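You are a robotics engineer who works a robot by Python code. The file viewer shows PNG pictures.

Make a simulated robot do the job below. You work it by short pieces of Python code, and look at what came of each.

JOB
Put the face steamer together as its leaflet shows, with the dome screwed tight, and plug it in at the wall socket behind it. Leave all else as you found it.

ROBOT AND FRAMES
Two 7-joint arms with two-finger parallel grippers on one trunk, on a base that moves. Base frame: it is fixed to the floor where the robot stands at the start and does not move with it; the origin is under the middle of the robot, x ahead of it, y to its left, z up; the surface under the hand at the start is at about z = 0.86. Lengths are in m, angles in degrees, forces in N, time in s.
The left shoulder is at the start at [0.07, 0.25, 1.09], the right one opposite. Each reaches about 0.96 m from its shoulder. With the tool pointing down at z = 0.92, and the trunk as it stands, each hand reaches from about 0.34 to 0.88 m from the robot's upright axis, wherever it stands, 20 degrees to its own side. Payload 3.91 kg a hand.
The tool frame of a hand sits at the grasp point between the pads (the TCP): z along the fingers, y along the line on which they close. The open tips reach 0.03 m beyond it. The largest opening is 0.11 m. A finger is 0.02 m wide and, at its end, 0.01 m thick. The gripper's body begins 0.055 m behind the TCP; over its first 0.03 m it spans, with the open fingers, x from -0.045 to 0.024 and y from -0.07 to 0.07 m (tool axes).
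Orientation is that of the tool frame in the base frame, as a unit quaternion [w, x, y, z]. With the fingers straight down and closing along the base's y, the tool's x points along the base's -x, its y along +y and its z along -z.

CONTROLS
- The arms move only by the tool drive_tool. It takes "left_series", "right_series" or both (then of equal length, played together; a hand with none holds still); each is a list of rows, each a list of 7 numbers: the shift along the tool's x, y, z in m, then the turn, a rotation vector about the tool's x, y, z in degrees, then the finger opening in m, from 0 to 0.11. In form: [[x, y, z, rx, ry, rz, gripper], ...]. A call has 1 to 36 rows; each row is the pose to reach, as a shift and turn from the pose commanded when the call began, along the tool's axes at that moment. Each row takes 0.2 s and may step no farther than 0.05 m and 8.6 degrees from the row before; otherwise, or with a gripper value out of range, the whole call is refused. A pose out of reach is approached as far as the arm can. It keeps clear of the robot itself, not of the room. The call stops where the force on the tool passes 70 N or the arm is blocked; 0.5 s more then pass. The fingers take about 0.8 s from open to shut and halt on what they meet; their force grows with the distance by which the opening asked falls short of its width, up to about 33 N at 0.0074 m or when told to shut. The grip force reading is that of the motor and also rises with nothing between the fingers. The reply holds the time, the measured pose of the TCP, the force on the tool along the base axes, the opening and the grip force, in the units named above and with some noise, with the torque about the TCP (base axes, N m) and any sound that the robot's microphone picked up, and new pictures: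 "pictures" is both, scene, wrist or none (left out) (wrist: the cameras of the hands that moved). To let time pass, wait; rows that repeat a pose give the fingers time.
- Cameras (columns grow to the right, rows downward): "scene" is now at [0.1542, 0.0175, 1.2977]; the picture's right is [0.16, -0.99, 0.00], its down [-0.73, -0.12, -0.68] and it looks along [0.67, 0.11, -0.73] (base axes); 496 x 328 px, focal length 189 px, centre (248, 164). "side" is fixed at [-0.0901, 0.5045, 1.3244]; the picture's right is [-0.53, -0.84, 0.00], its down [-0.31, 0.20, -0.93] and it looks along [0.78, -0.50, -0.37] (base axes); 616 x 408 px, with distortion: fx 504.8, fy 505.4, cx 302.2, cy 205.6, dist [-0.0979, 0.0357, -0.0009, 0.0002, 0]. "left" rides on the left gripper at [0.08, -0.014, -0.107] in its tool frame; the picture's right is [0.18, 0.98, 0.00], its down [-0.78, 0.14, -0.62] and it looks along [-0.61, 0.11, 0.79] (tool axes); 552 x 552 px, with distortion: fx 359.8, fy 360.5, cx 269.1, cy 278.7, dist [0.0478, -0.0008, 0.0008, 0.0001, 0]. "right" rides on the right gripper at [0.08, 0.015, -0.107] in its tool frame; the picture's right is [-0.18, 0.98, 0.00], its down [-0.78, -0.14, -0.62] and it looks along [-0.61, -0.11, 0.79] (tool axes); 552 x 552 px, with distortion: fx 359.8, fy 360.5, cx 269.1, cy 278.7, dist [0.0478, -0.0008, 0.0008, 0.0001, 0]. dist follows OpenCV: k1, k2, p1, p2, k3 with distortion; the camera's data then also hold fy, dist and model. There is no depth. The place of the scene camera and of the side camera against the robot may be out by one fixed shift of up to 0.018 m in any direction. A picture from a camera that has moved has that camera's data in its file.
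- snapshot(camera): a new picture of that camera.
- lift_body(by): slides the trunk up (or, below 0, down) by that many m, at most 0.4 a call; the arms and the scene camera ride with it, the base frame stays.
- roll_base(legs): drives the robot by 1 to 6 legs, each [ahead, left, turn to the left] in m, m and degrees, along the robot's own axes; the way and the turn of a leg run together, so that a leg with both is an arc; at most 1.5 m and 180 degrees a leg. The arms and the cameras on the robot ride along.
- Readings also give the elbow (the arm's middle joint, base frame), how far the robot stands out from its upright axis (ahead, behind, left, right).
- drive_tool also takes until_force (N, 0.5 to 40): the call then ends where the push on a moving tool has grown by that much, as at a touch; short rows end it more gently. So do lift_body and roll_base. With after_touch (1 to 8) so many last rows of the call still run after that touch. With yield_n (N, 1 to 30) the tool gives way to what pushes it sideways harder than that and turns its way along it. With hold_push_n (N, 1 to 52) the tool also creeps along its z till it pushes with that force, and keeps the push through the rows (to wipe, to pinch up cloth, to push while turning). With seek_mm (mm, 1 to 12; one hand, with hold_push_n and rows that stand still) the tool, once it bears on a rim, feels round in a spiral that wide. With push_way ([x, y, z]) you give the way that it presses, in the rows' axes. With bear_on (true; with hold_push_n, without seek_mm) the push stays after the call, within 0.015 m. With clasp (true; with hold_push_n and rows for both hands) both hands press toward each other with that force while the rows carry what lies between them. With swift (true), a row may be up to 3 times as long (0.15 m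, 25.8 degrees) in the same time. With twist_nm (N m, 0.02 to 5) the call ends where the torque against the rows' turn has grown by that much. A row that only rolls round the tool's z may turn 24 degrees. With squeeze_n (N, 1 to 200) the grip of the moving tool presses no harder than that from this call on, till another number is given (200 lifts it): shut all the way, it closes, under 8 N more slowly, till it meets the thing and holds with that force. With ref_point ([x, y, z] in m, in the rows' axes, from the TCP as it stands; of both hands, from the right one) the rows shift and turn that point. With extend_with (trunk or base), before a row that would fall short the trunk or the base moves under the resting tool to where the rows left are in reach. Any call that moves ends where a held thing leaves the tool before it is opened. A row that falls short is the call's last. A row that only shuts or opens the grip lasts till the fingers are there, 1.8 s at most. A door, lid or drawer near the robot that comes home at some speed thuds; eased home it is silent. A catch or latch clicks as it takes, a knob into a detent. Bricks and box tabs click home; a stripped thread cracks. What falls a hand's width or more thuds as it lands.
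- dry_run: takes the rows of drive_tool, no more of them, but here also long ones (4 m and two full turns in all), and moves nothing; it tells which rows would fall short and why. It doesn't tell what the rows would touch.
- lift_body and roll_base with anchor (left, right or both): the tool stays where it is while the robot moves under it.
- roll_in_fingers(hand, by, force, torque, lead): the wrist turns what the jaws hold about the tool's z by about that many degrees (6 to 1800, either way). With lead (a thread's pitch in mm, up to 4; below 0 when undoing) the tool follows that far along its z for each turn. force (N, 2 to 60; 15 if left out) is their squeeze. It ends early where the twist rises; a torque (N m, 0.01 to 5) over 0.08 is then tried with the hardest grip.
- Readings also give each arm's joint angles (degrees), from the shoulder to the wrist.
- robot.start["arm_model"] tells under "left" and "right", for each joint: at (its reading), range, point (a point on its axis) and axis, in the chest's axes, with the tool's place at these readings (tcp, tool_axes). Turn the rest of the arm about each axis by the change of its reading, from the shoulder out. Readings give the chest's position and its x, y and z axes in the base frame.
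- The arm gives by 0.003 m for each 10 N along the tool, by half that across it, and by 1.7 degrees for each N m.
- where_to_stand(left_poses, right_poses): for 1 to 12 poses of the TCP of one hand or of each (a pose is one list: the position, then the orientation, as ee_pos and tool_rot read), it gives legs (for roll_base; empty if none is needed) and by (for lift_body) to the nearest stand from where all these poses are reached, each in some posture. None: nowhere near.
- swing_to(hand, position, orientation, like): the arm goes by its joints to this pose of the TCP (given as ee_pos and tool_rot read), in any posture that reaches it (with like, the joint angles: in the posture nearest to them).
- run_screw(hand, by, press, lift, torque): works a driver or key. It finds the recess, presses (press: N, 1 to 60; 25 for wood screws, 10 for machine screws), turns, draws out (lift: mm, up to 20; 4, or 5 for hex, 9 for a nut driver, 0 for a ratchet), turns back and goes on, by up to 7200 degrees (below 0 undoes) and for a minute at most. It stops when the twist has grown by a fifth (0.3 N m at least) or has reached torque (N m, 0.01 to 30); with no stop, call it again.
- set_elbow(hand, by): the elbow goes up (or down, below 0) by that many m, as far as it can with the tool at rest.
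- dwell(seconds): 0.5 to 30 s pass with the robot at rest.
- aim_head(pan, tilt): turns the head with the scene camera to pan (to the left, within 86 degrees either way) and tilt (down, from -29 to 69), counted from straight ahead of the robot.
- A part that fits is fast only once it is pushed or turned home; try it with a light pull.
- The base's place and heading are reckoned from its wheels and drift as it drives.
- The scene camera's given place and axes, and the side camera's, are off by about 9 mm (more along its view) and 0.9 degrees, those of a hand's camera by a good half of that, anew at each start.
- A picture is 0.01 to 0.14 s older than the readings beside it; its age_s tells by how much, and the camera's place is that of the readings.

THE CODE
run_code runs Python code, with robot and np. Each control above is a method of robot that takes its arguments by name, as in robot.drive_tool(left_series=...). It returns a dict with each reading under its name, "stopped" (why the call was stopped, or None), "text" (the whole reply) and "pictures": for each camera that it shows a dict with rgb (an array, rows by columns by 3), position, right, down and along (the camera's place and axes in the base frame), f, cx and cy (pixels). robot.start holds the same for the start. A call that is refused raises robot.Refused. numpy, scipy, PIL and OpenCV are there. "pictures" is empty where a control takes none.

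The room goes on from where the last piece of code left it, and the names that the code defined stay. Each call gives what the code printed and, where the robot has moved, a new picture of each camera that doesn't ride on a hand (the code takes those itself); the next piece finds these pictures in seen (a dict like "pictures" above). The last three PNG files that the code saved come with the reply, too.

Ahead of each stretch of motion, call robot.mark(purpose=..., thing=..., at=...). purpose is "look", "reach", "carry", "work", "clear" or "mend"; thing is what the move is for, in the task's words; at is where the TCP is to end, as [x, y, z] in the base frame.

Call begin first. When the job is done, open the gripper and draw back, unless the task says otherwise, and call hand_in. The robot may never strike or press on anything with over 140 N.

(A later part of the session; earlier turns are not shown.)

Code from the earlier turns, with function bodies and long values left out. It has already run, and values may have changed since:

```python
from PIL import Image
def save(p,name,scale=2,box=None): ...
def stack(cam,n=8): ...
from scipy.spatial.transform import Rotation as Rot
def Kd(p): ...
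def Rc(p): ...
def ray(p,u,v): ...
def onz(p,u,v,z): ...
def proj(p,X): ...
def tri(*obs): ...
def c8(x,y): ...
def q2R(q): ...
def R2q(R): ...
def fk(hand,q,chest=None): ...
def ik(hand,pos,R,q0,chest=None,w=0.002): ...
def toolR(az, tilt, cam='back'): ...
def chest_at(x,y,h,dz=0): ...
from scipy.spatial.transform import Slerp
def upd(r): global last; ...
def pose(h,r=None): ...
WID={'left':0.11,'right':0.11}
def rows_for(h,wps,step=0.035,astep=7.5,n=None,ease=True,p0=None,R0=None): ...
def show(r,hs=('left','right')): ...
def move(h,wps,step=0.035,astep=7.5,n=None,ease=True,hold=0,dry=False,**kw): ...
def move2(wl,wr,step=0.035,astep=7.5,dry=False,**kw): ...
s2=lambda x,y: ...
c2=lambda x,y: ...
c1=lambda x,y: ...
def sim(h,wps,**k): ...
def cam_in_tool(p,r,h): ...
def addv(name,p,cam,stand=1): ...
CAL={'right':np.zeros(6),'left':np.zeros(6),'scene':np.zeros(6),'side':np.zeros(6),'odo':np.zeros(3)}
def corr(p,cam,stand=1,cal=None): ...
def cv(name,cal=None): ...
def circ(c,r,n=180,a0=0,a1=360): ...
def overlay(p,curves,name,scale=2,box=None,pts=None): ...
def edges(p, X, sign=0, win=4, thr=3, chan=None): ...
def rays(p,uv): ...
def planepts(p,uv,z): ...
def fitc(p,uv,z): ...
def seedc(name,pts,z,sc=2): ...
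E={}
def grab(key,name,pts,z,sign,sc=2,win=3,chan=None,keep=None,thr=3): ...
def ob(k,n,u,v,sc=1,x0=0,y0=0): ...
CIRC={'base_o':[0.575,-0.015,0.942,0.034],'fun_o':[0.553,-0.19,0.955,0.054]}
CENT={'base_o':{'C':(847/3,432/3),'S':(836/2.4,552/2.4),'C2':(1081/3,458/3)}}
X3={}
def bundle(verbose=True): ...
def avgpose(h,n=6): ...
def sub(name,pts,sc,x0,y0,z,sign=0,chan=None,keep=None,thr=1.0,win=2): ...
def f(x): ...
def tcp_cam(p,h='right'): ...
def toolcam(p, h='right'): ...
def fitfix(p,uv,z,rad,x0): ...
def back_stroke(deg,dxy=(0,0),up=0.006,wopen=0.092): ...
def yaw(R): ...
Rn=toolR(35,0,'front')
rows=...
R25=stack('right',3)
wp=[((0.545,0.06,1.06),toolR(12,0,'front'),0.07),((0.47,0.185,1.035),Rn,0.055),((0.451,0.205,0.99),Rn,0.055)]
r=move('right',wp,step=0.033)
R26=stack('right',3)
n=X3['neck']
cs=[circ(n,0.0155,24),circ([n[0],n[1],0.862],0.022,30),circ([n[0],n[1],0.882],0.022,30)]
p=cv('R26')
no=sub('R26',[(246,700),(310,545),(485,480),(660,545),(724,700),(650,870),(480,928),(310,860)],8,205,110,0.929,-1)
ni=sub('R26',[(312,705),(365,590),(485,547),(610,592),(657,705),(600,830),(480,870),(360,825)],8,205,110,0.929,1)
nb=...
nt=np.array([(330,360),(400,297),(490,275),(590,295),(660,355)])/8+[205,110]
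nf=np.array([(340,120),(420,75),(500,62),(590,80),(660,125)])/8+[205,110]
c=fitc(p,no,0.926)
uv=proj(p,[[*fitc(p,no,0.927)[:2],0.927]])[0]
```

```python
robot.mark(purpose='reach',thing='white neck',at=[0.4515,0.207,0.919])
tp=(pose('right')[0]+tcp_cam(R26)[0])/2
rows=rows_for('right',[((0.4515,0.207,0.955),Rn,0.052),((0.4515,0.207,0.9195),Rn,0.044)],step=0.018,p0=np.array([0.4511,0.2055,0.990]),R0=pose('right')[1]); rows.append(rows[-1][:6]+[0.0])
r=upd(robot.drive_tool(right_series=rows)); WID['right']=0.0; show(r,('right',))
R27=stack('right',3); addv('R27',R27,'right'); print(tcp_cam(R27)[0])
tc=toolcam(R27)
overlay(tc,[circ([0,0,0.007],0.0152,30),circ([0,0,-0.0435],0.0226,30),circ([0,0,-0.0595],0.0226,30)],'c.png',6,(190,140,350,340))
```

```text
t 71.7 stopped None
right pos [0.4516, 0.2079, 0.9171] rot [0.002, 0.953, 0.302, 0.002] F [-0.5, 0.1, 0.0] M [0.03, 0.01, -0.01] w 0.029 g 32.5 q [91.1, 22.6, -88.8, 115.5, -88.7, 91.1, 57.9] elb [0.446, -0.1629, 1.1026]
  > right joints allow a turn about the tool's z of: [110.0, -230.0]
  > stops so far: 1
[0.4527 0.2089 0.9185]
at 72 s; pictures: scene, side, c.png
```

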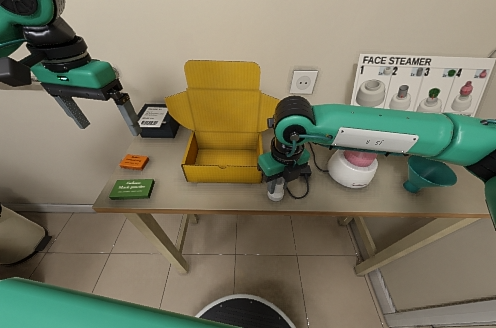

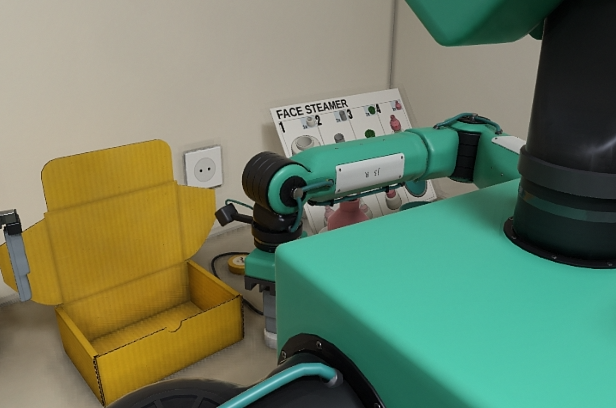

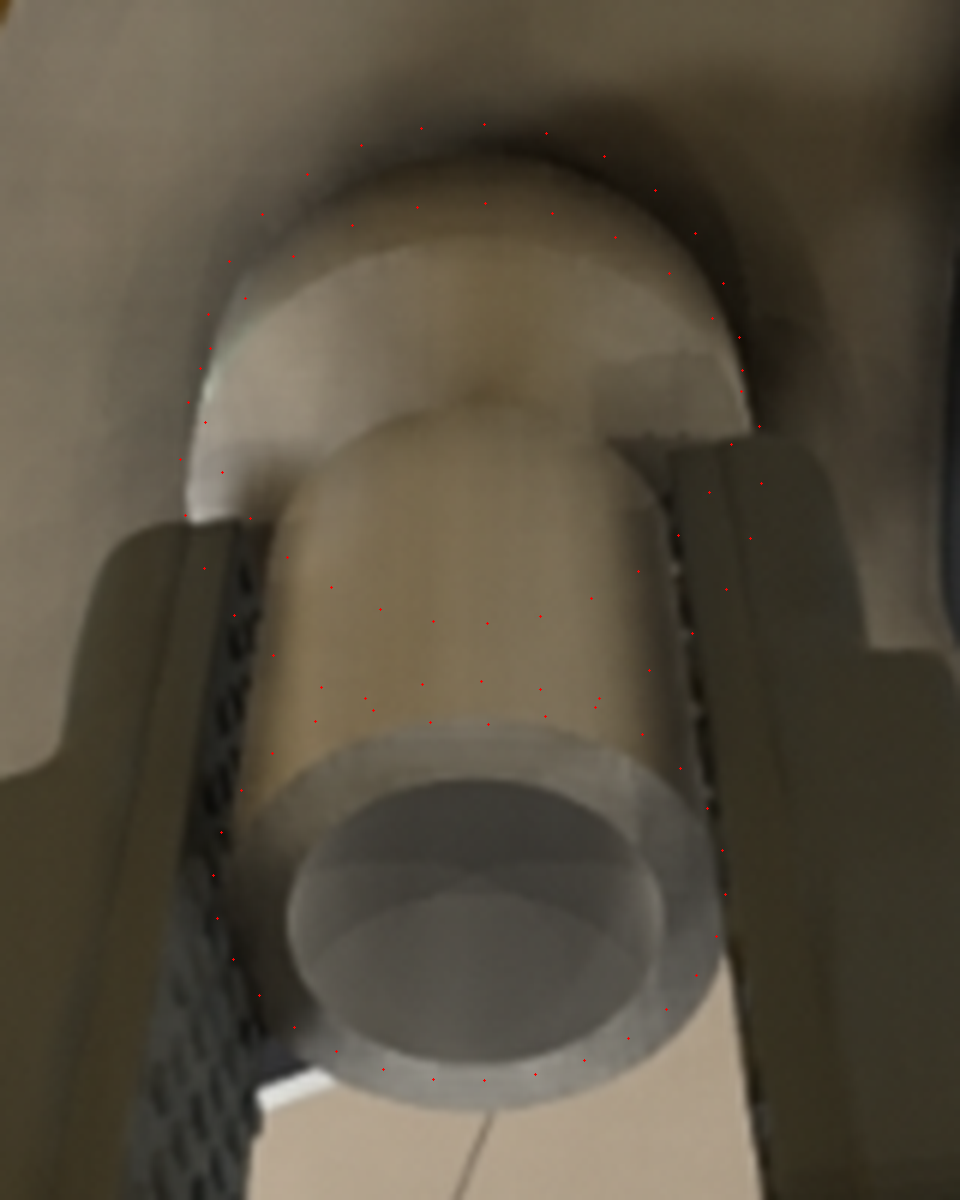

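```python
tc=toolcam(R27); o=np.array([190,140])
ti=edges(tc,circ([-0.003,0,0.007],0.011,100),0,5,1.5); a=fitc(tc,ti,0.007); ti=edges(tc,circ([a[0],a[1],0.007],a[2],100),0,1.5,1.5)
bt=np.array([(205,390),(260,310),(340,265),(420,240),(490,235),(570,245),(650,280),(720,345),(750,420),(186,490)])/6+o
bf=np.array([(290,222),(370,175),(490,155),(590,178),(670,230)])/6+o
for z in (0.005,0.007,0.009): print('top',z,fitc(tc,ti,z))
for z in (-0.046,-0.043,-0.040): print('bell',z,fitc(tc,bt,z))
for z in (-0.061,-0.058): print('foot',z,fitfix(tc,bf,z,0.0226,[0,0]))
p=cv('R25')
so=edges(p,circ([0.576,-0.012,1.0],0.0142,100),1,4); E[('spout_i','R25')]=so
for z in (0.998,1.0,1.002): print('spout',z,fitc(p,so,z))
```

```text
top 0.005 [-0.0043  0.0005  0.0115]
top 0.007 [-0.0026  0.0002  0.0112]
top 0.009 [-0.0009 -0.0001  0.011 ]
bell -0.046 [-0.0037  0.0003  0.0232]
bell -0.043 [-0.0021  0.      0.0227]
bell -0.04 [-0.0004 -0.0003  0.0222]
foot -0.061 [-0.0029  0.0001]
foot -0.058 [-0.0019 -0.    ]
spout 0.998 [ 0.5744 -0.0113  0.0142]
spout 1.0 [ 0.5754 -0.0116  0.0141]
spout 1.002 [ 0.5763 -0.0118  0.0139]
at 72 s; pictures: none, as the robot has not moved
```

```python
Rn2=toolR(15,0,'front')
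wp=[((0.452,0.203,0.975),Rn,0),((0.49,0.13,1.06),toolR(28,0,'front'),0),((0.55,0.025,1.085),toolR(18,0,'front'),0),((0.5774,-0.0112,1.08),Rn2,0)]
sim('right',wp); move('right',wp,dry=True)
robot.mark(purpose='carry',thing='white neck',at=[0.5774,-0.0112,1.08])
r=move('right',wp,step=0.033)
R28=stack('right',3); addv('R28',R28,'right'); tpc,tRc=tcp_cam(R28); print(tpc)
ft=tpc+tRc@np.array([-0.0018,0,0.058])
overlay(cv('R28'),[circ([0.5757,-0.0117,1.0],0.018,40),circ([0.5757,-0.0117,0.958],0.039,60),circ(ft,0.0226,40)],'c.png',5,(180,70,360,300))
```

```text
[0.452 0.207 0.938] [ 92.  22. -87. 115. -87.  92.  57.] elb [ 0.447 -0.163  1.112] wr [0.451 0.208 1.128] 0.0 0.0
[0.455 0.195 0.997] [ 97.  24. -83. 114. -80.  96.  57.] elb [ 0.441 -0.172  1.144] wr [0.455 0.195 1.187] 0.0 0.0
[0.478 0.152 1.046] [101.  29. -80. 111. -76. 100.  54.] elb [ 0.422 -0.207  1.165] wr [0.478 0.152 1.236] 0.0 0.0
[0.505 0.103 1.071] [102.  35. -79. 108. -75. 103.  51.] elb [ 0.401 -0.241  1.17 ] wr [0.505 0.103 1.261] 0.0 0.0
[0.537 0.046 1.084] [103.  40. -79. 104. -75. 106.  47.] elb [ 0.379 -0.272  1.169] wr [0.537 0.046 1.274] 0.0 0.0
[ 0.569 -0.001  1.082] [102.  44. -80.  99. -78. 107.  42.] elb [ 0.365 -0.29   1.163] wr [ 0.569 -0.001  1.272] 0.0 0.0
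[ 0.577 -0.011  1.08 ] [102.  44. -80.  98. -79. 106.  41.] elb [ 0.363 -0.293  1.161] wr [ 0.577 -0.011  1.27 ] 0.0 0.0
12 every row is in reach
t 74.6 stopped None
right pos [0.5786, -0.0141, 1.0811] rot [-0.003, 0.991, 0.131, 0.001] F [0.3, 0.4, -0.1] M [-0.02, -0.02, 0.02] w 0.029 g 32.9 q [104.7, 45.4, -83.9, 98.4, -76.8, 104.2, 40.2] elb [0.3529, -0.3, 1.1755]
  > right joints allow a turn about the tool's z of: [130.0, -210.0]
  > stops so far: 1
[ 0.578  -0.0148  1.0801]
at 75 s; pictures: scene, side, c.png
```

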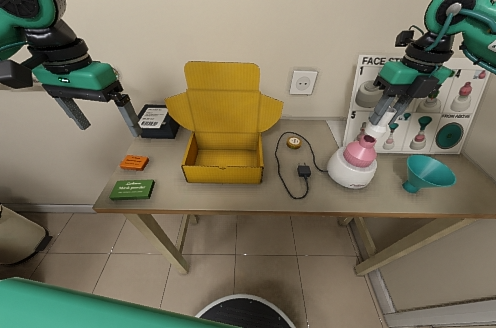

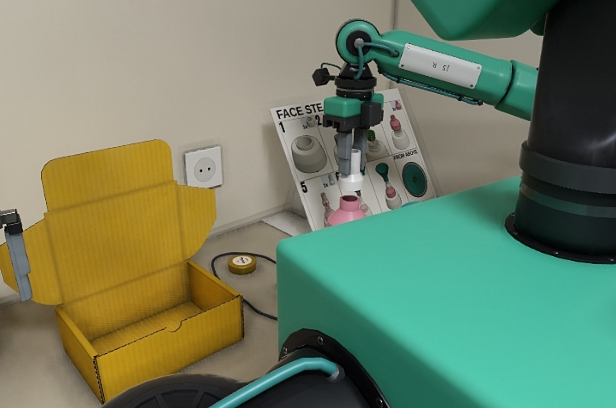

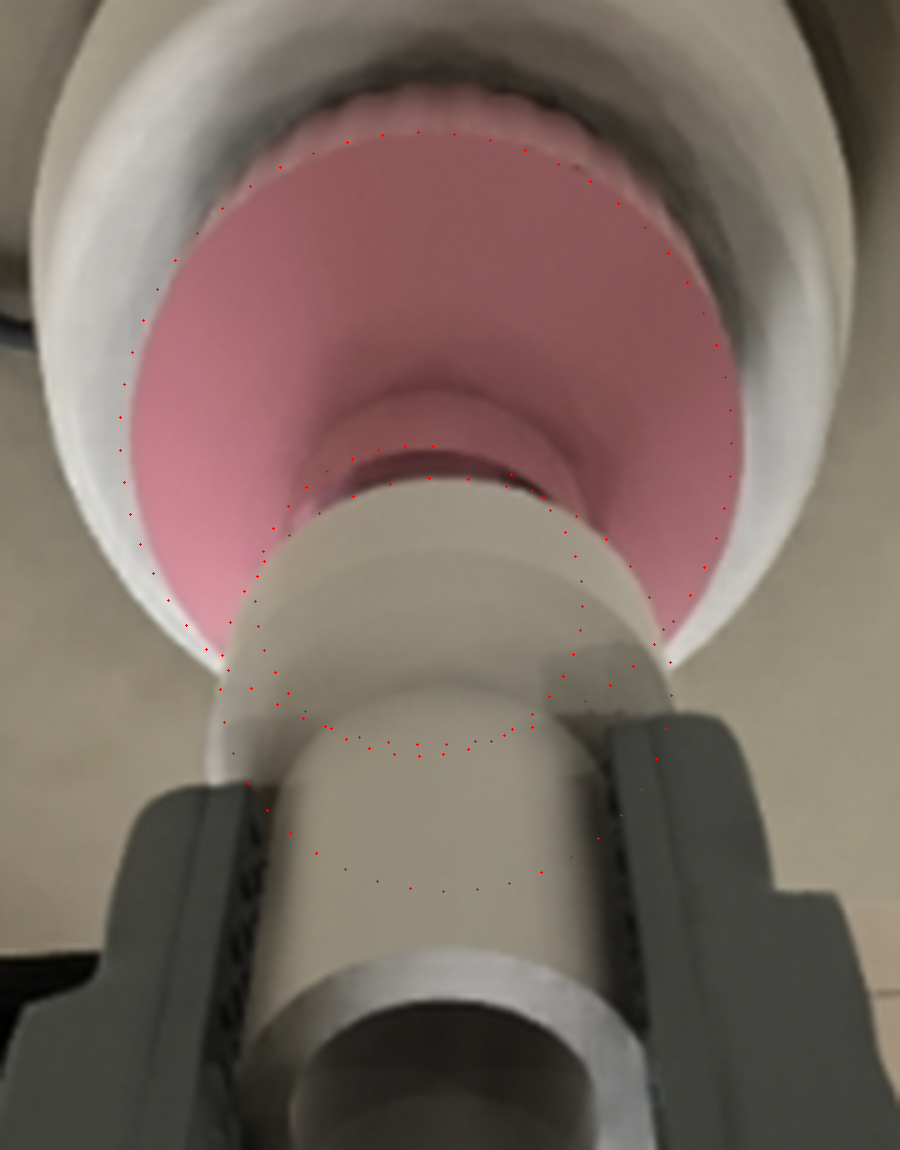

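```python
p=cv('R28')
sk=sub('R28',[(130,430),(165,285),(260,180),(430,131),(600,180),(710,290),(745,430),(715,570),(170,590)],5,180,70,0.958,0,[1,-0.6,0],lambda u,v:(v<170 or 300<v<620))
for z in (0.956,0.958,0.96): print(z,fitc(p,sk,z))
sp=np.array([(335,490),(365,463),(430,449),(500,462),(545,490)])/5+[180,70]
print('spout',fitfix(p,sp,1.0,0.018,[0.576,-0.012]),'foot',ft,'tilt',tRc[:,2])
```

```text
0.956 [ 0.5762 -0.0129  0.0393]
0.958 [ 0.577  -0.0129  0.0389]
0.96 [ 0.5777 -0.0129  0.0386]
spout [ 0.5755 -0.0137] foot [ 0.5762 -0.0148  1.0221] tilt [-0.0016  0.0088 -1.    ]
at 75 s; pictures: none, as the robot has not moved
```

```python
def down_rows(h,p0,R0,pxy,Rt,zs,w=0.0):
    rv=[float(a) for a in np.degrees(Rot.from_matrix(R0.T@Rt).as_rotvec())]
    return [[*map(float,R0.T@(np.array([pxy[0],pxy[1],z])-p0))]+rv+[w] for z in zs]
robot.mark(purpose='carry',thing='white neck',at=[0.5777,-0.0126,1.042])
rows=down_rows('right',tpc,tRc,(tpc[0]-0.0003,tpc[1]+0.0022),Rn2,np.arange(1.075,1.030,-0.004))
r=upd(robot.drive_tool(right_series=rows,until_force=7)); show(r,('right',))
R29=stack('right',2); S29=stack('side',4); print(tcp_cam(R29)[0])
save(R29,'c.png',5,(180,70,360,300)); save(S29,'a.png',10,(310,130,390,230))
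```

```text
t 77.4 stopped stopped in row 12 (right hand): the force on the tool changed by as much as was asked; the commanded pose now lies on the row's line, as far along as the tool got
right pos [0.5769, -0.0128, 1.0425] rot [0.0, 0.992, 0.126, 0.001] F [-1.6, 2.4, -0.4] M [-0.01, -0.08, -0.04] w 0.029 g 32.7 q [101.6, 46.2, -85.1, 101.0, -79.7, 101.2, 41.5] elb [0.3561, -0.3037, 1.158]
  > right joints allow a turn about the tool's z of: [130.0, -210.0]
  > heard: snap
  > stops so far: 1
  > stopped in row 12 (right hand): the force on the tool changed by as much as was asked; the commanded pose now lies on the row's line, as far along as the tool got
[ 0.5772 -0.0123  1.0417]
at 77 s; pictures: scene, side, c.png, a.png
```

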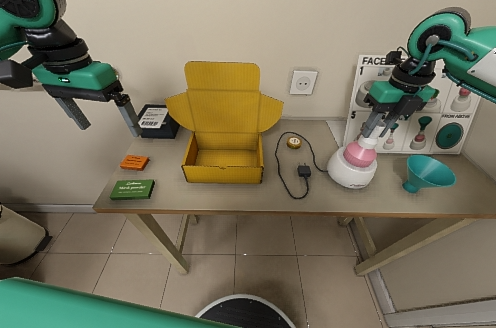

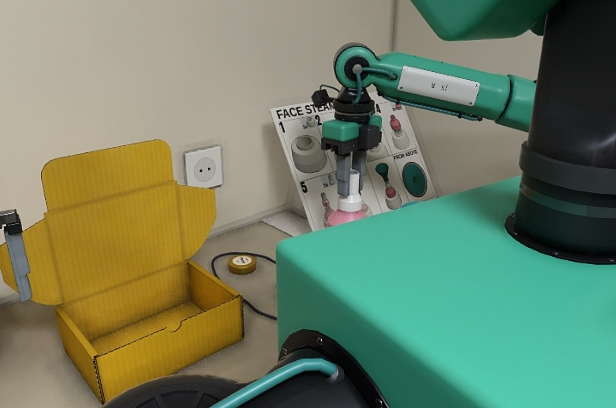

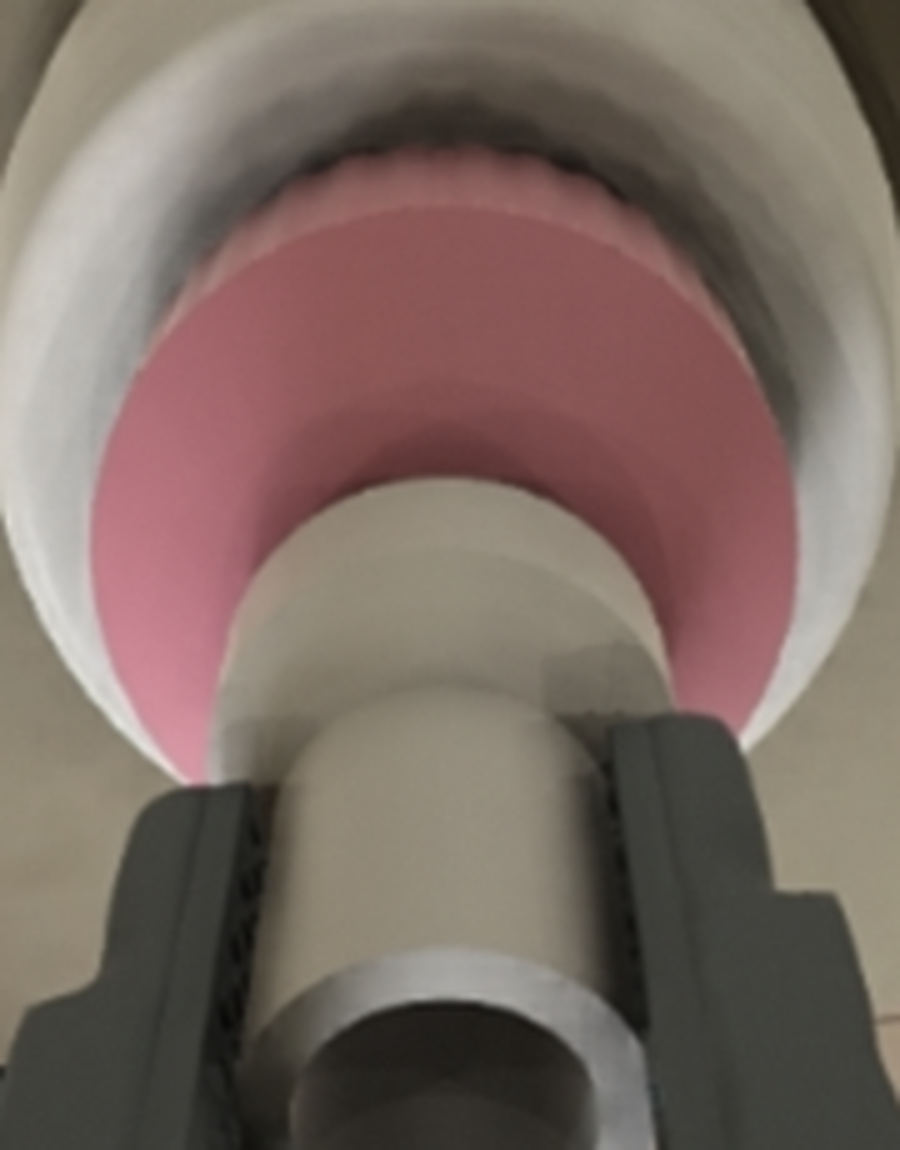

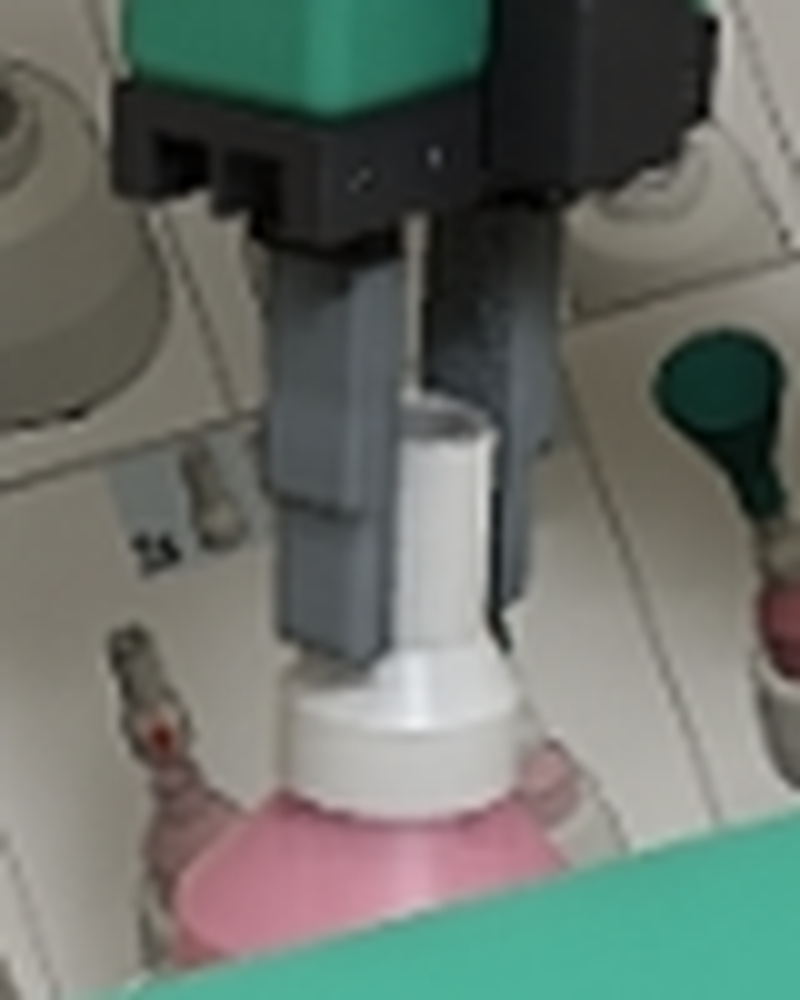

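```python
robot.mark(purpose='clear',thing='white neck',at=[0.575,-0.018,1.10])
WID['right']=0.05
rows=[[0,0,0,0,0,0,0.05]]+rows_for('right',[((0.577,-0.0125,1.08),None,0.05),((0.575,-0.016,1.10),toolR(10,0,'front'),0.05)],step=0.025)
r=upd(robot.drive_tool(right_series=rows)); show(r,('right',))
R30=stack('right',3); addv('R30',R30,'right'); S30=stack('side',4)
e=edges(cv('R30'),circ([0.576,-0.0125,1.049],0.0111,100),1,5); a=fitc(cv('R30'),e,1.049); e=edges(cv('R30'),circ([a[0],a[1],1.049],a[2],100),1,2); E[('ntop_i','R30')]=e
for z in (1.047,1.049,1.051): print(z,fitc(cv('R30'),e,z))
overlay(cv('R30'),[],'c.png',2,None,e)
grab('fun_o','R25',[(1100,88),(1040,155),(990,235),(972,310),(990,380),(1040,418),(1100,428)],0.945,0,chan=[1,-0.5,-0.5],keep=lambda u,v:v>240 or (u>1072))
CIRC['fun_o']=[0.551,-0.193,0.945,0.056]; CENT['fun_o']={'S':(395+33.0,195+16.9),'C':(320+(1070-730)/12,135+267/12)}
bundle(False); print(CAL['right'])
```

```text
t 78.9 stopped None
right pos [0.5768, -0.0149, 1.1004] rot [0.0, 0.996, 0.092, -0.001] F [0.1, -0.4, 0.2] M [-0.03, 0.0, 0.0] w 0.0499 g 0.1 q [108.5, 45.0, -86.5, 97.5, -74.6, 104.4, 44.3] elb [0.3519, -0.2975, 1.193]
  > right joints allow a turn about the tool's z of: [130.0, -210.0]
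  > stops so far: 1
1.047 [ 0.5734 -0.0124  0.0113]
1.049 [ 0.5745 -0.0124  0.0112]
1.051 [ 0.5755 -0.0124  0.011 ]
fun_o R25 [ 0.5509 -0.1923  0.0569] 32
base_o [ 0.5744 -0.0129  0.9411  0.0339]
base_i [ 0.5742 -0.0132  0.9428  0.0286]
cup_o [0.7293 0.2834 0.9171 0.0282]
bask_o [0.7763 0.0722 0.8812 0.0283]
bask_i [0.7763 0.0723 0.8817 0.0215]
fun_o [ 0.5511 -0.1922  0.9437  0.0565]
[-0.0013 -0.0004  0.0005  0.0088  0.0062 -0.007 ]
at 79 s; pictures: scene, side, c.png
```

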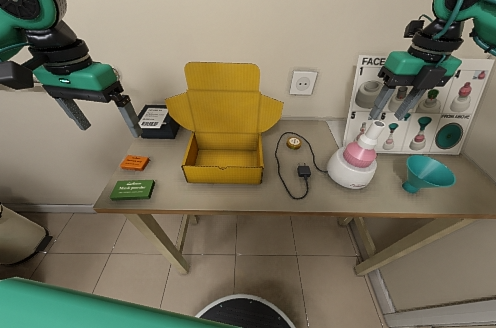

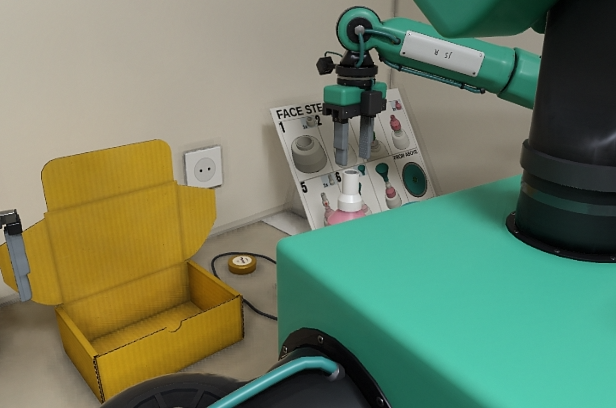

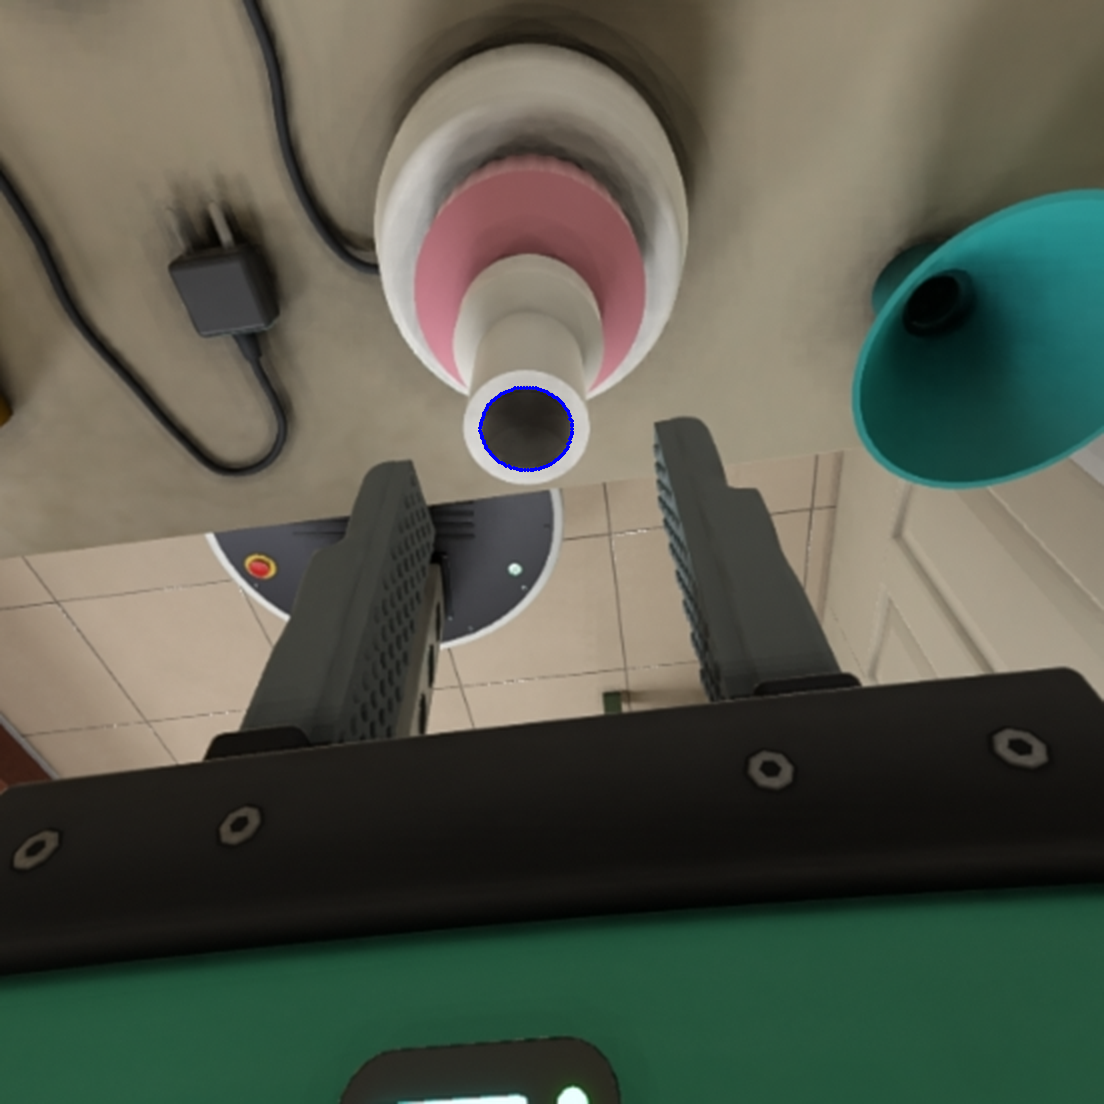

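```python
grab('fun_o','R30',[(1090,188),(1000,210),(910,275),(853,390),(880,460),(955,490),(1050,468),(1100,440)],0.944,0,chan=[1,-0.5,-0.5],keep=lambda u,v:not(870<u<945 and v<330))
bundle(False); FO=CIRC['fun_o']
cs=[circ(FO[:3],FO[3],50),circ([FO[0],FO[1],0.86],0.0187,24),circ([FO[0],FO[1],0.882],0.0187,24),circ([FO[0],FO[1],0.913],0.0376,36)]
a=overlay(cv('S'),cs,None,11,(395,195,465,260)); b=overlay(cv('R14'),cs,None,8,(215,295,305,375))
W=Image.new('RGB',(1500,720)); W.paste(a,(0,0)); W.paste(b,(780,0)); W.save('a.png')
a=overlay(cv('R30'),cs,None,5,(412,85,552,255)); b=overlay(cv('R1'),cs,None,4,(0,145,220,345))
W=Image.new('RGB',(1600,850)); W.paste(a,(0,0)); W.paste(b,(710,0)); W.save('b.png')
grab('fun_i','R1',[(22,470),(190,326),(411,520),(320,652),(120,630)],0.944,0,chan=[0,1,1],keep=lambda u,v: not(115<u<315 and v>590),thr=1)
```

```text
fun_o R30 [ 0.5507 -0.1931  0.0567] 69
base_o [ 0.5743 -0.013   0.9417  0.0339]
base_i [ 0.5741 -0.0133  0.9434  0.0286]
cup_o [0.7294 0.283  0.9183 0.0281]
bask_o [0.7763 0.0722 0.8815 0.0284]
bask_i [0.7763 0.0723 0.882  0.0216]
fun_o [ 0.5509 -0.1927  0.9439  0.0566]
fun_i R1 [ 0.5512 -0.1929  0.0536] 96
at 79 s; pictures: a.png, b.png
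```

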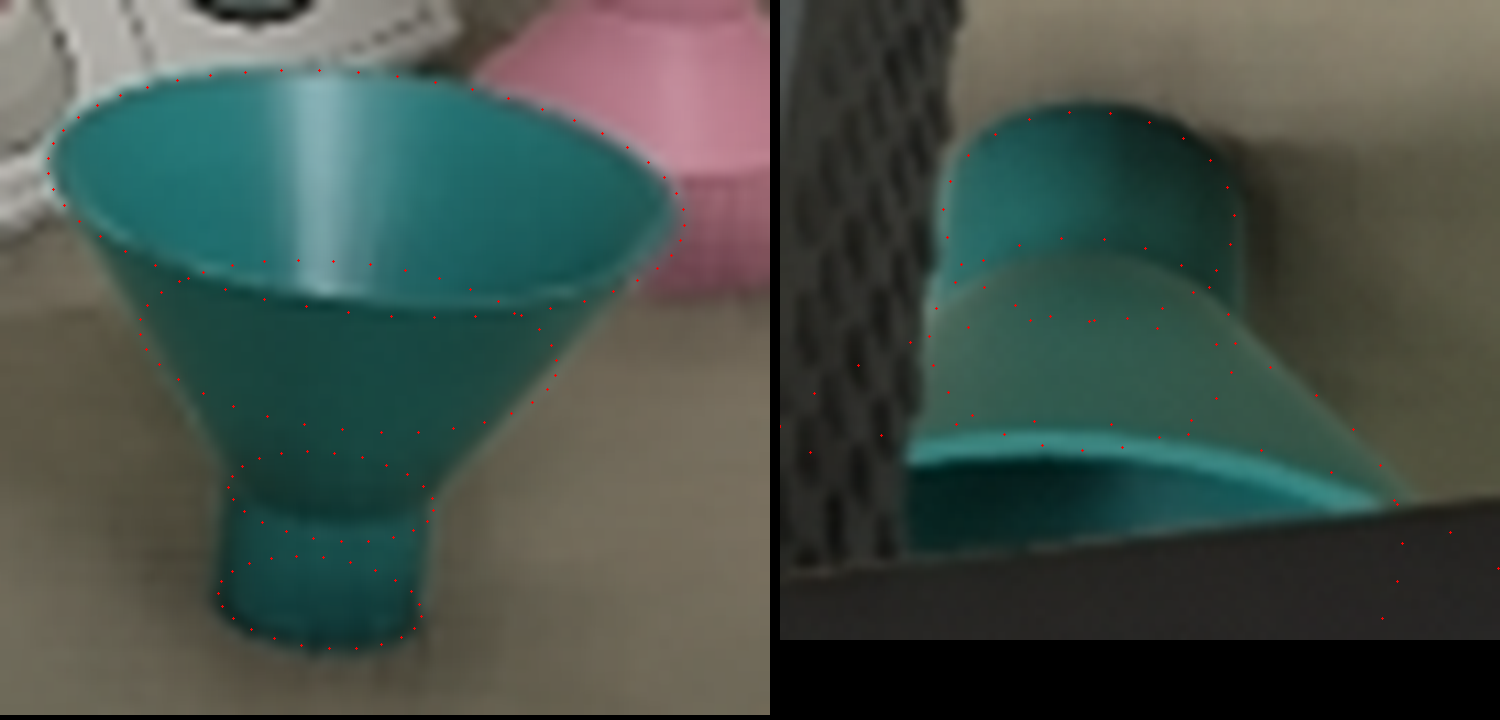

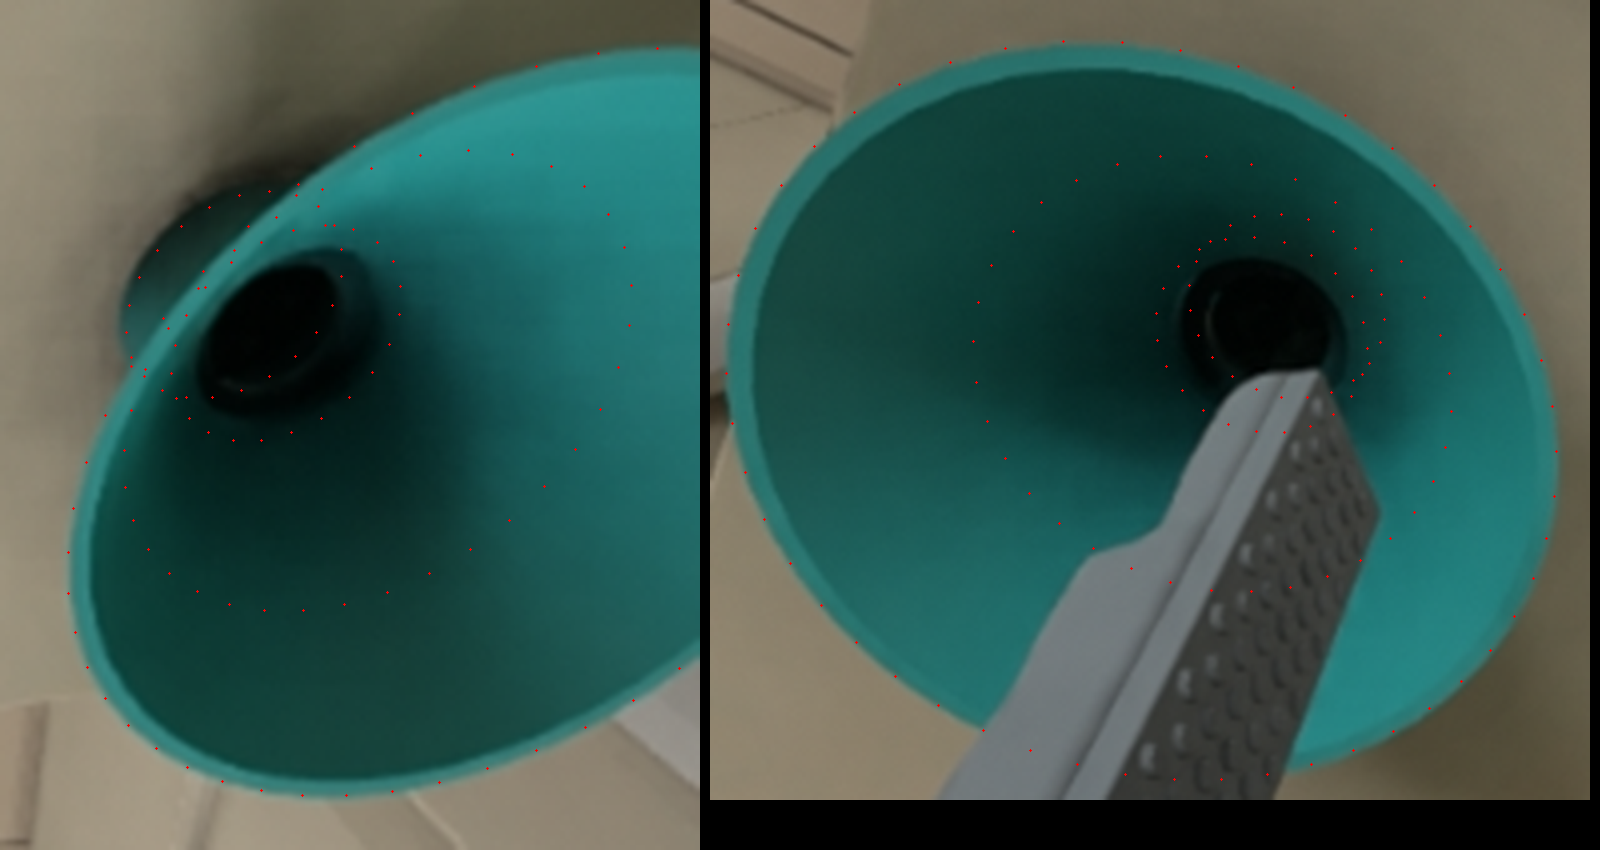

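```python
th=np.radians(32); zt=np.array([0,np.sin(th),-np.cos(th)]); xt=np.array([1.,0,0]); Rf=np.array([xt,np.cross(zt,xt),zt]).T
fc=np.array([0.551,-0.1927]); gp=np.array([fc[0],fc[1]-0.0513,0.940]); pre=gp-0.055*zt
mid=Slerp([0,1],Rot.from_matrix([pose('right')[1],Rf]))
wp=[((0.567,-0.10,1.09),mid(0.35).as_matrix(),0.04),((0.554,-0.24,1.035),mid(0.9).as_matrix(),0.032),(pre,Rf,0.032)]
full=wp+[(gp,Rf,0.03),(gp+[0,0,0.12],Rf,0.03),(gp+[0.012,0.08,0.215],Rf,0.03),(gp+[0.024,0.18,0.21],Rf,0.03)]
sim('right',full); move('right',full,dry=True)
```

```text
[ 0.574 -0.034  1.099] [108.  48. -86.  97. -74. 104.  43.] elb [ 0.341 -0.31   1.187] wr [ 0.576 -0.042  1.289] 0.0 0.0
[ 0.567 -0.097  1.091] [105.  57. -84.  97. -70. 101.  37.] elb [ 0.295 -0.353  1.162] wr [ 0.57  -0.133  1.277] 0.0 0.0
[ 0.561 -0.161  1.075] [102.  65. -83.  95. -67.  98.  30.] elb [ 0.251 -0.383  1.141] wr [ 0.564 -0.22   1.255] 0.0 0.0
[ 0.556 -0.22   1.048] [ 99.  72. -83.  90. -63.  96.  22.] elb [ 0.214 -0.401  1.123] wr [ 0.557 -0.303  1.22 ] 0.0 0.0
[ 0.552 -0.267  1.006] [ 94.  75. -85.  86. -59.  93.  13.] elb [ 0.189 -0.41   1.109] wr [ 0.552 -0.364  1.169] 0.0 0.0
[ 0.551 -0.248  0.944] [ 89.  76. -87.  89. -59.  84.  12.] elb [ 0.186 -0.411  1.096] wr [ 0.551 -0.348  1.105] 0.0 0.0
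[ 0.551 -0.244  0.977] [ 91.  76. -86.  89. -59.  88.  14.] elb [ 0.188 -0.41   1.103] wr [ 0.551 -0.345  1.138] 0.0 0.0
[ 0.551 -0.244  1.056] [ 98.  74. -83.  87. -57.  96.  19.] elb [ 0.199 -0.406  1.119] wr [ 0.551 -0.345  1.217] 0.0 0.0
[ 0.555 -0.218  1.118] [103.  70. -80.  85. -56. 101.  25.] elb [ 0.222 -0.396  1.138] wr [ 0.555 -0.319  1.279] 0.0 0.0
[ 0.563 -0.165  1.155] [106.  65. -79.  86. -55. 100.  33.] elb [ 0.25  -0.381  1.155] wr [ 0.563 -0.266  1.316] 0.0 0.0
[ 0.57  -0.106  1.154] [106.  61. -80.  90. -55.  95.  39.] elb [ 0.274 -0.367  1.161] wr [ 0.57  -0.207  1.315] 0.0 0.0
[ 0.575 -0.064  1.15 ] [106.  57. -80.  92. -55.  92.  43.] elb [ 0.292 -0.354  1.165] wr [ 0.575 -0.165  1.311] 0.0 0.0
[ 0.575 -0.064  1.15 ] [106.  57. -80.  92. -55.  92.  43.] elb [ 0.292 -0.354  1.165] wr [ 0.575 -0.165  1.311] 0.0 0.0
23 every row is in reach
at 79 s; pictures: scene, side
```

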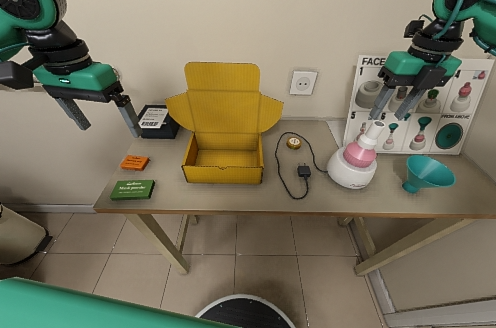

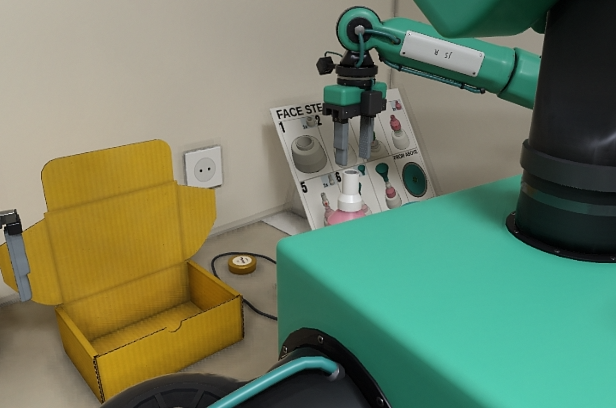

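```python
robot.mark(purpose='reach',thing='funnel mask',at=[float(a) for a in pre])
r=move('right',wp,step=0.03)
R31=stack('right',3); addv('R31',R31,'right'); print(tcp_cam(R31)[0],pre)
cs=[circ(FO[:3],FO[3],50),circ([FO[0],FO[1],0.86],0.0195,24),circ([FO[0],FO[1],0.885],0.0195,24)]
overlay(cv('R31'),cs,'c.png',2)
```

```text
t 82.6 stopped None
right pos [0.5497, -0.2741, 0.9877] rot [-0.272, 0.962, -0.001, -0.002] F [-0.2, 0.2, -0.3] M [-0.02, 0.01, 0.02] w 0.0323 g 0.0 q [89.4, 76.6, -82.1, 85.9, -59.5, 91.5, 11.8] elb [0.1793, -0.4132, 1.1074]
  > right joints allow a turn about the tool's z of: [160.0, -180.0]
  > stops so far: 1
[ 0.5496 -0.2732  0.9886] [ 0.551  -0.2731  0.9866]
at 83 s; pictures: scene, side, c.png
```

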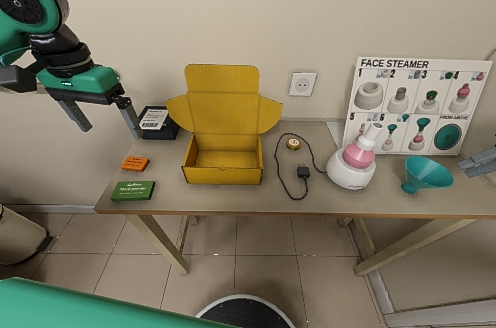

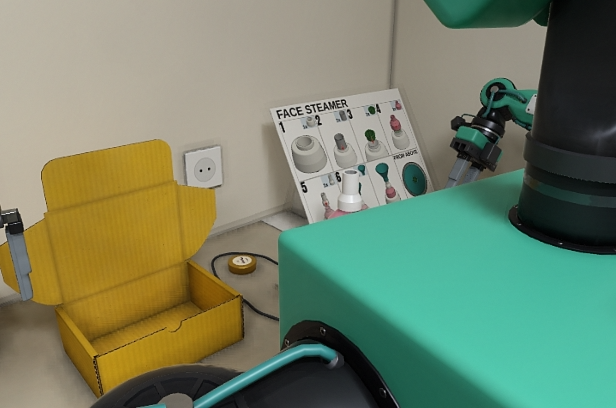

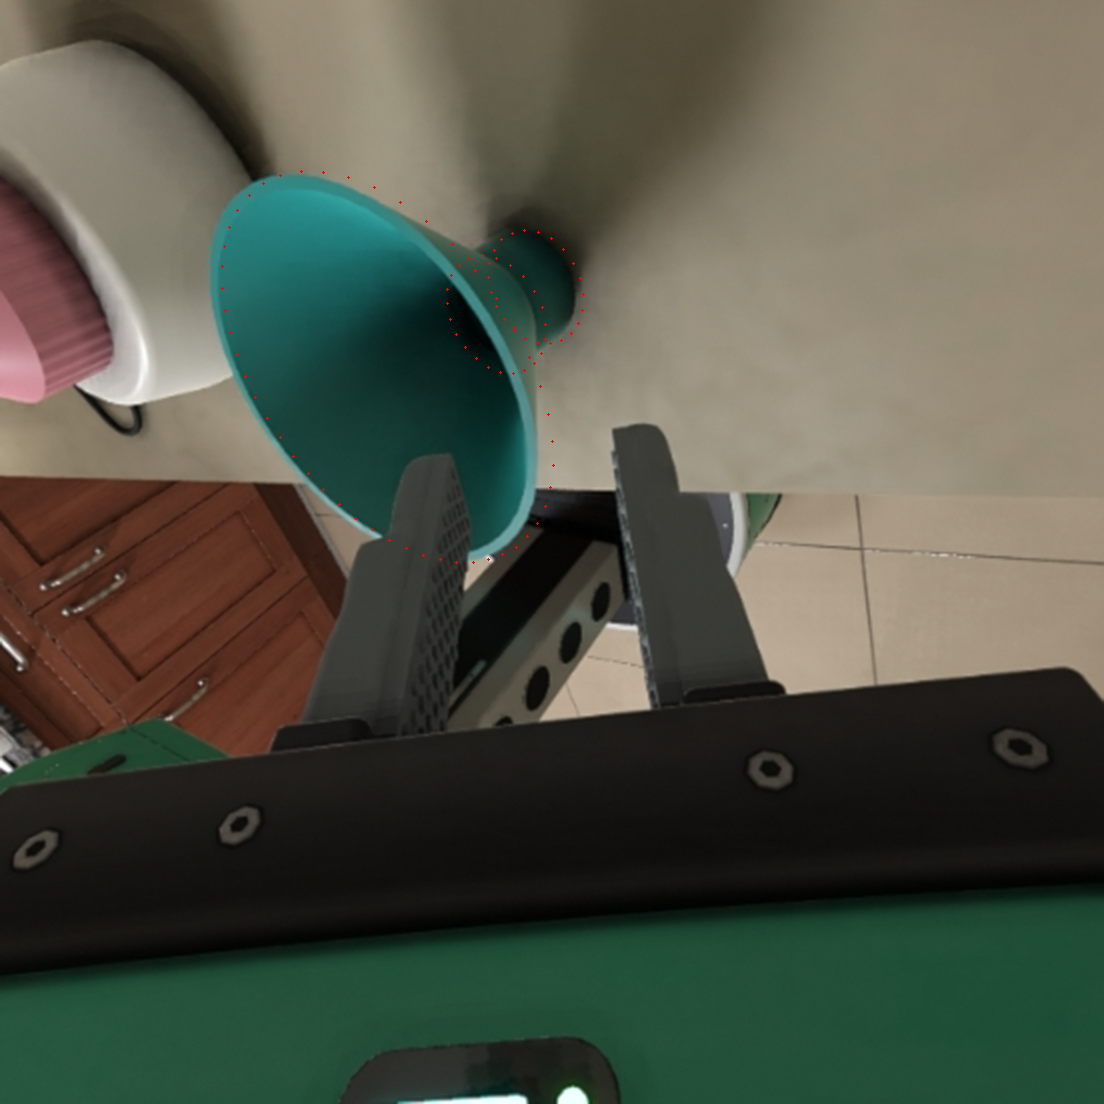

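```python
e=grab('fun_o','R31',[(211,270),(235,197),(300,174),(370,195),(430,238),(537,460),(520,530),(480,556),(350,523),(270,440),(225,350)],0.946,0,chan=[1,-0.5,-0.5],keep=lambda u,v:(u<400 and v<520) or (v>430 and u>490))
p=cv('R31')
for z in (0.942,0.944,0.946,0.948): print(z,fitc(p,e,z),fitc(cv('R30'),E[('fun_o','R30')],z),fitc(cv('R1'),E[('fun_o','R1')],z))
bundle(False); FO=CIRC['fun_o']; print(CAL['right'])
fe=np.array([(490,240),(510,230),(535,232),(560,252),(574,280),(576,305),(566,328),(545,343)])/2
for z in (0.858,0.861,0.864): print('foot',z,fitfix(cv('R31'),fe,z,0.0195,[0.55,-0.19]))
cs=[circ(FO[:3],FO[3],50),circ([FO[0],FO[1],0.861],0.0195,24),circ([FO[0],FO[1],0.886],0.0195,24)]
overlay(cv('R31'),cs,'c.png',5,(95,75,315,295),e)
```

```text
fun_o R31 [ 0.5512 -0.1896  0.0564] 79
0.942 [ 0.5487 -0.1848  0.0582] [ 0.55   -0.1944  0.0572] [ 0.5511 -0.1939  0.0572]
0.944 [ 0.5499 -0.1872  0.0573] [ 0.5508 -0.1931  0.0567] [ 0.5512 -0.1929  0.0566]
0.946 [ 0.5512 -0.1896  0.0564] [ 0.5516 -0.1917  0.0563] [ 0.5512 -0.1919  0.0561]
0.948 [ 0.5524 -0.192   0.0555] [ 0.5524 -0.1903  0.0559] [ 0.5513 -0.191   0.0555]
base_o [ 0.5745 -0.0129  0.9417  0.0339]
base_i [ 0.5744 -0.0132  0.9434  0.0285]
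cup_o [0.7294 0.2832 0.9175 0.0281]
bask_o [0.7764 0.0722 0.8813 0.0283]
bask_i [0.7764 0.0723 0.8818 0.0215]
fun_o [ 0.5517 -0.1907  0.9466  0.0559]
[-0.0012 -0.0002  0.0004  0.0096  0.006  -0.0071]
foot 0.858 [ 0.5508 -0.1887]
foot 0.861 [ 0.5517 -0.1906]
foot 0.864 [ 0.5527 -0.1924]
at 83 s; pictures: c.png
```

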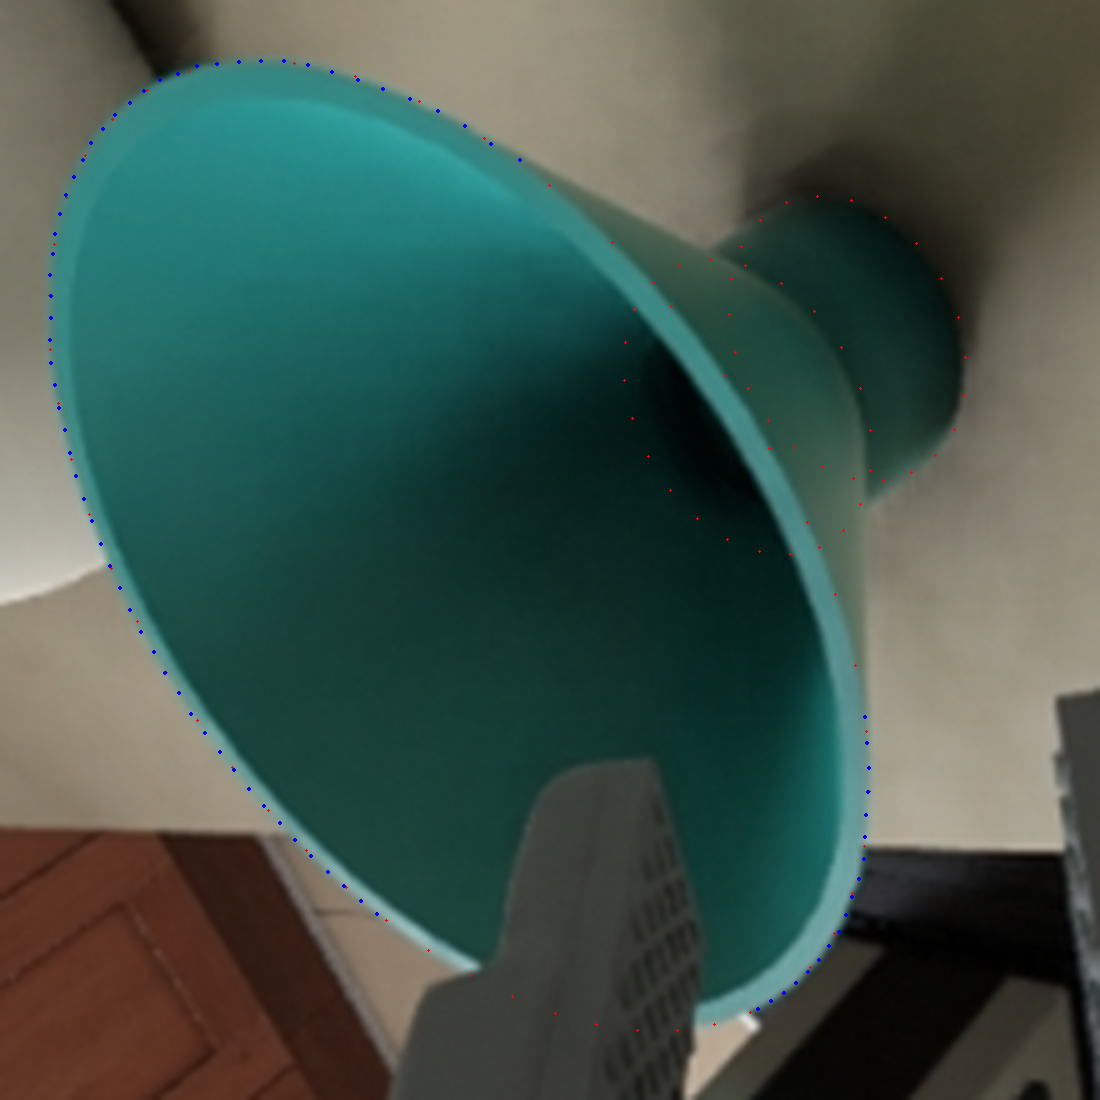

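```python
th=np.radians(31); zt=np.array([0,np.sin(th),-np.cos(th)]); Rf=np.array([xt,np.cross(zt,xt),zt]).T
gp=np.array([0.5517,-0.242,0.9423]); tpc,tRc=tcp_cam(R31)
robot.mark(purpose='reach',thing='funnel mask',at=[float(a) for a in gp])
rows=rows_for('right',[(gp-0.035*zt,Rf,0.028),(gp,Rf,0.018)],step=0.016,p0=tpc,R0=tRc)
r=upd(robot.drive_tool(right_series=rows)); WID['right']=0.018; show(r,('right',))
R32=stack('right',2); addv('R32',R32,'right'); print(tcp_cam(R32)[0],gp)
overlay(cv('R32'),cs,'c.png',2)
```

```text
t 84.4 stopped None
right pos [0.5521, -0.2422, 0.9402] rot [-0.267, 0.964, -0.002, 0.002] F [-0.1, -0.2, -0.3] M [-0.02, 0.01, 0.03] w 0.0179 g 0.1 q [84.9, 76.2, -83.4, 90.6, -61.2, 83.9, 13.1] elb [0.1851, -0.4129, 1.0943]
  > right joints allow a turn about the tool's z of: [160.0, -180.0]
  > stops so far: 1
[ 0.5501 -0.2421  0.9418] [ 0.5517 -0.242   0.9423]
at 84 s; pictures: scene, side, c.png
```

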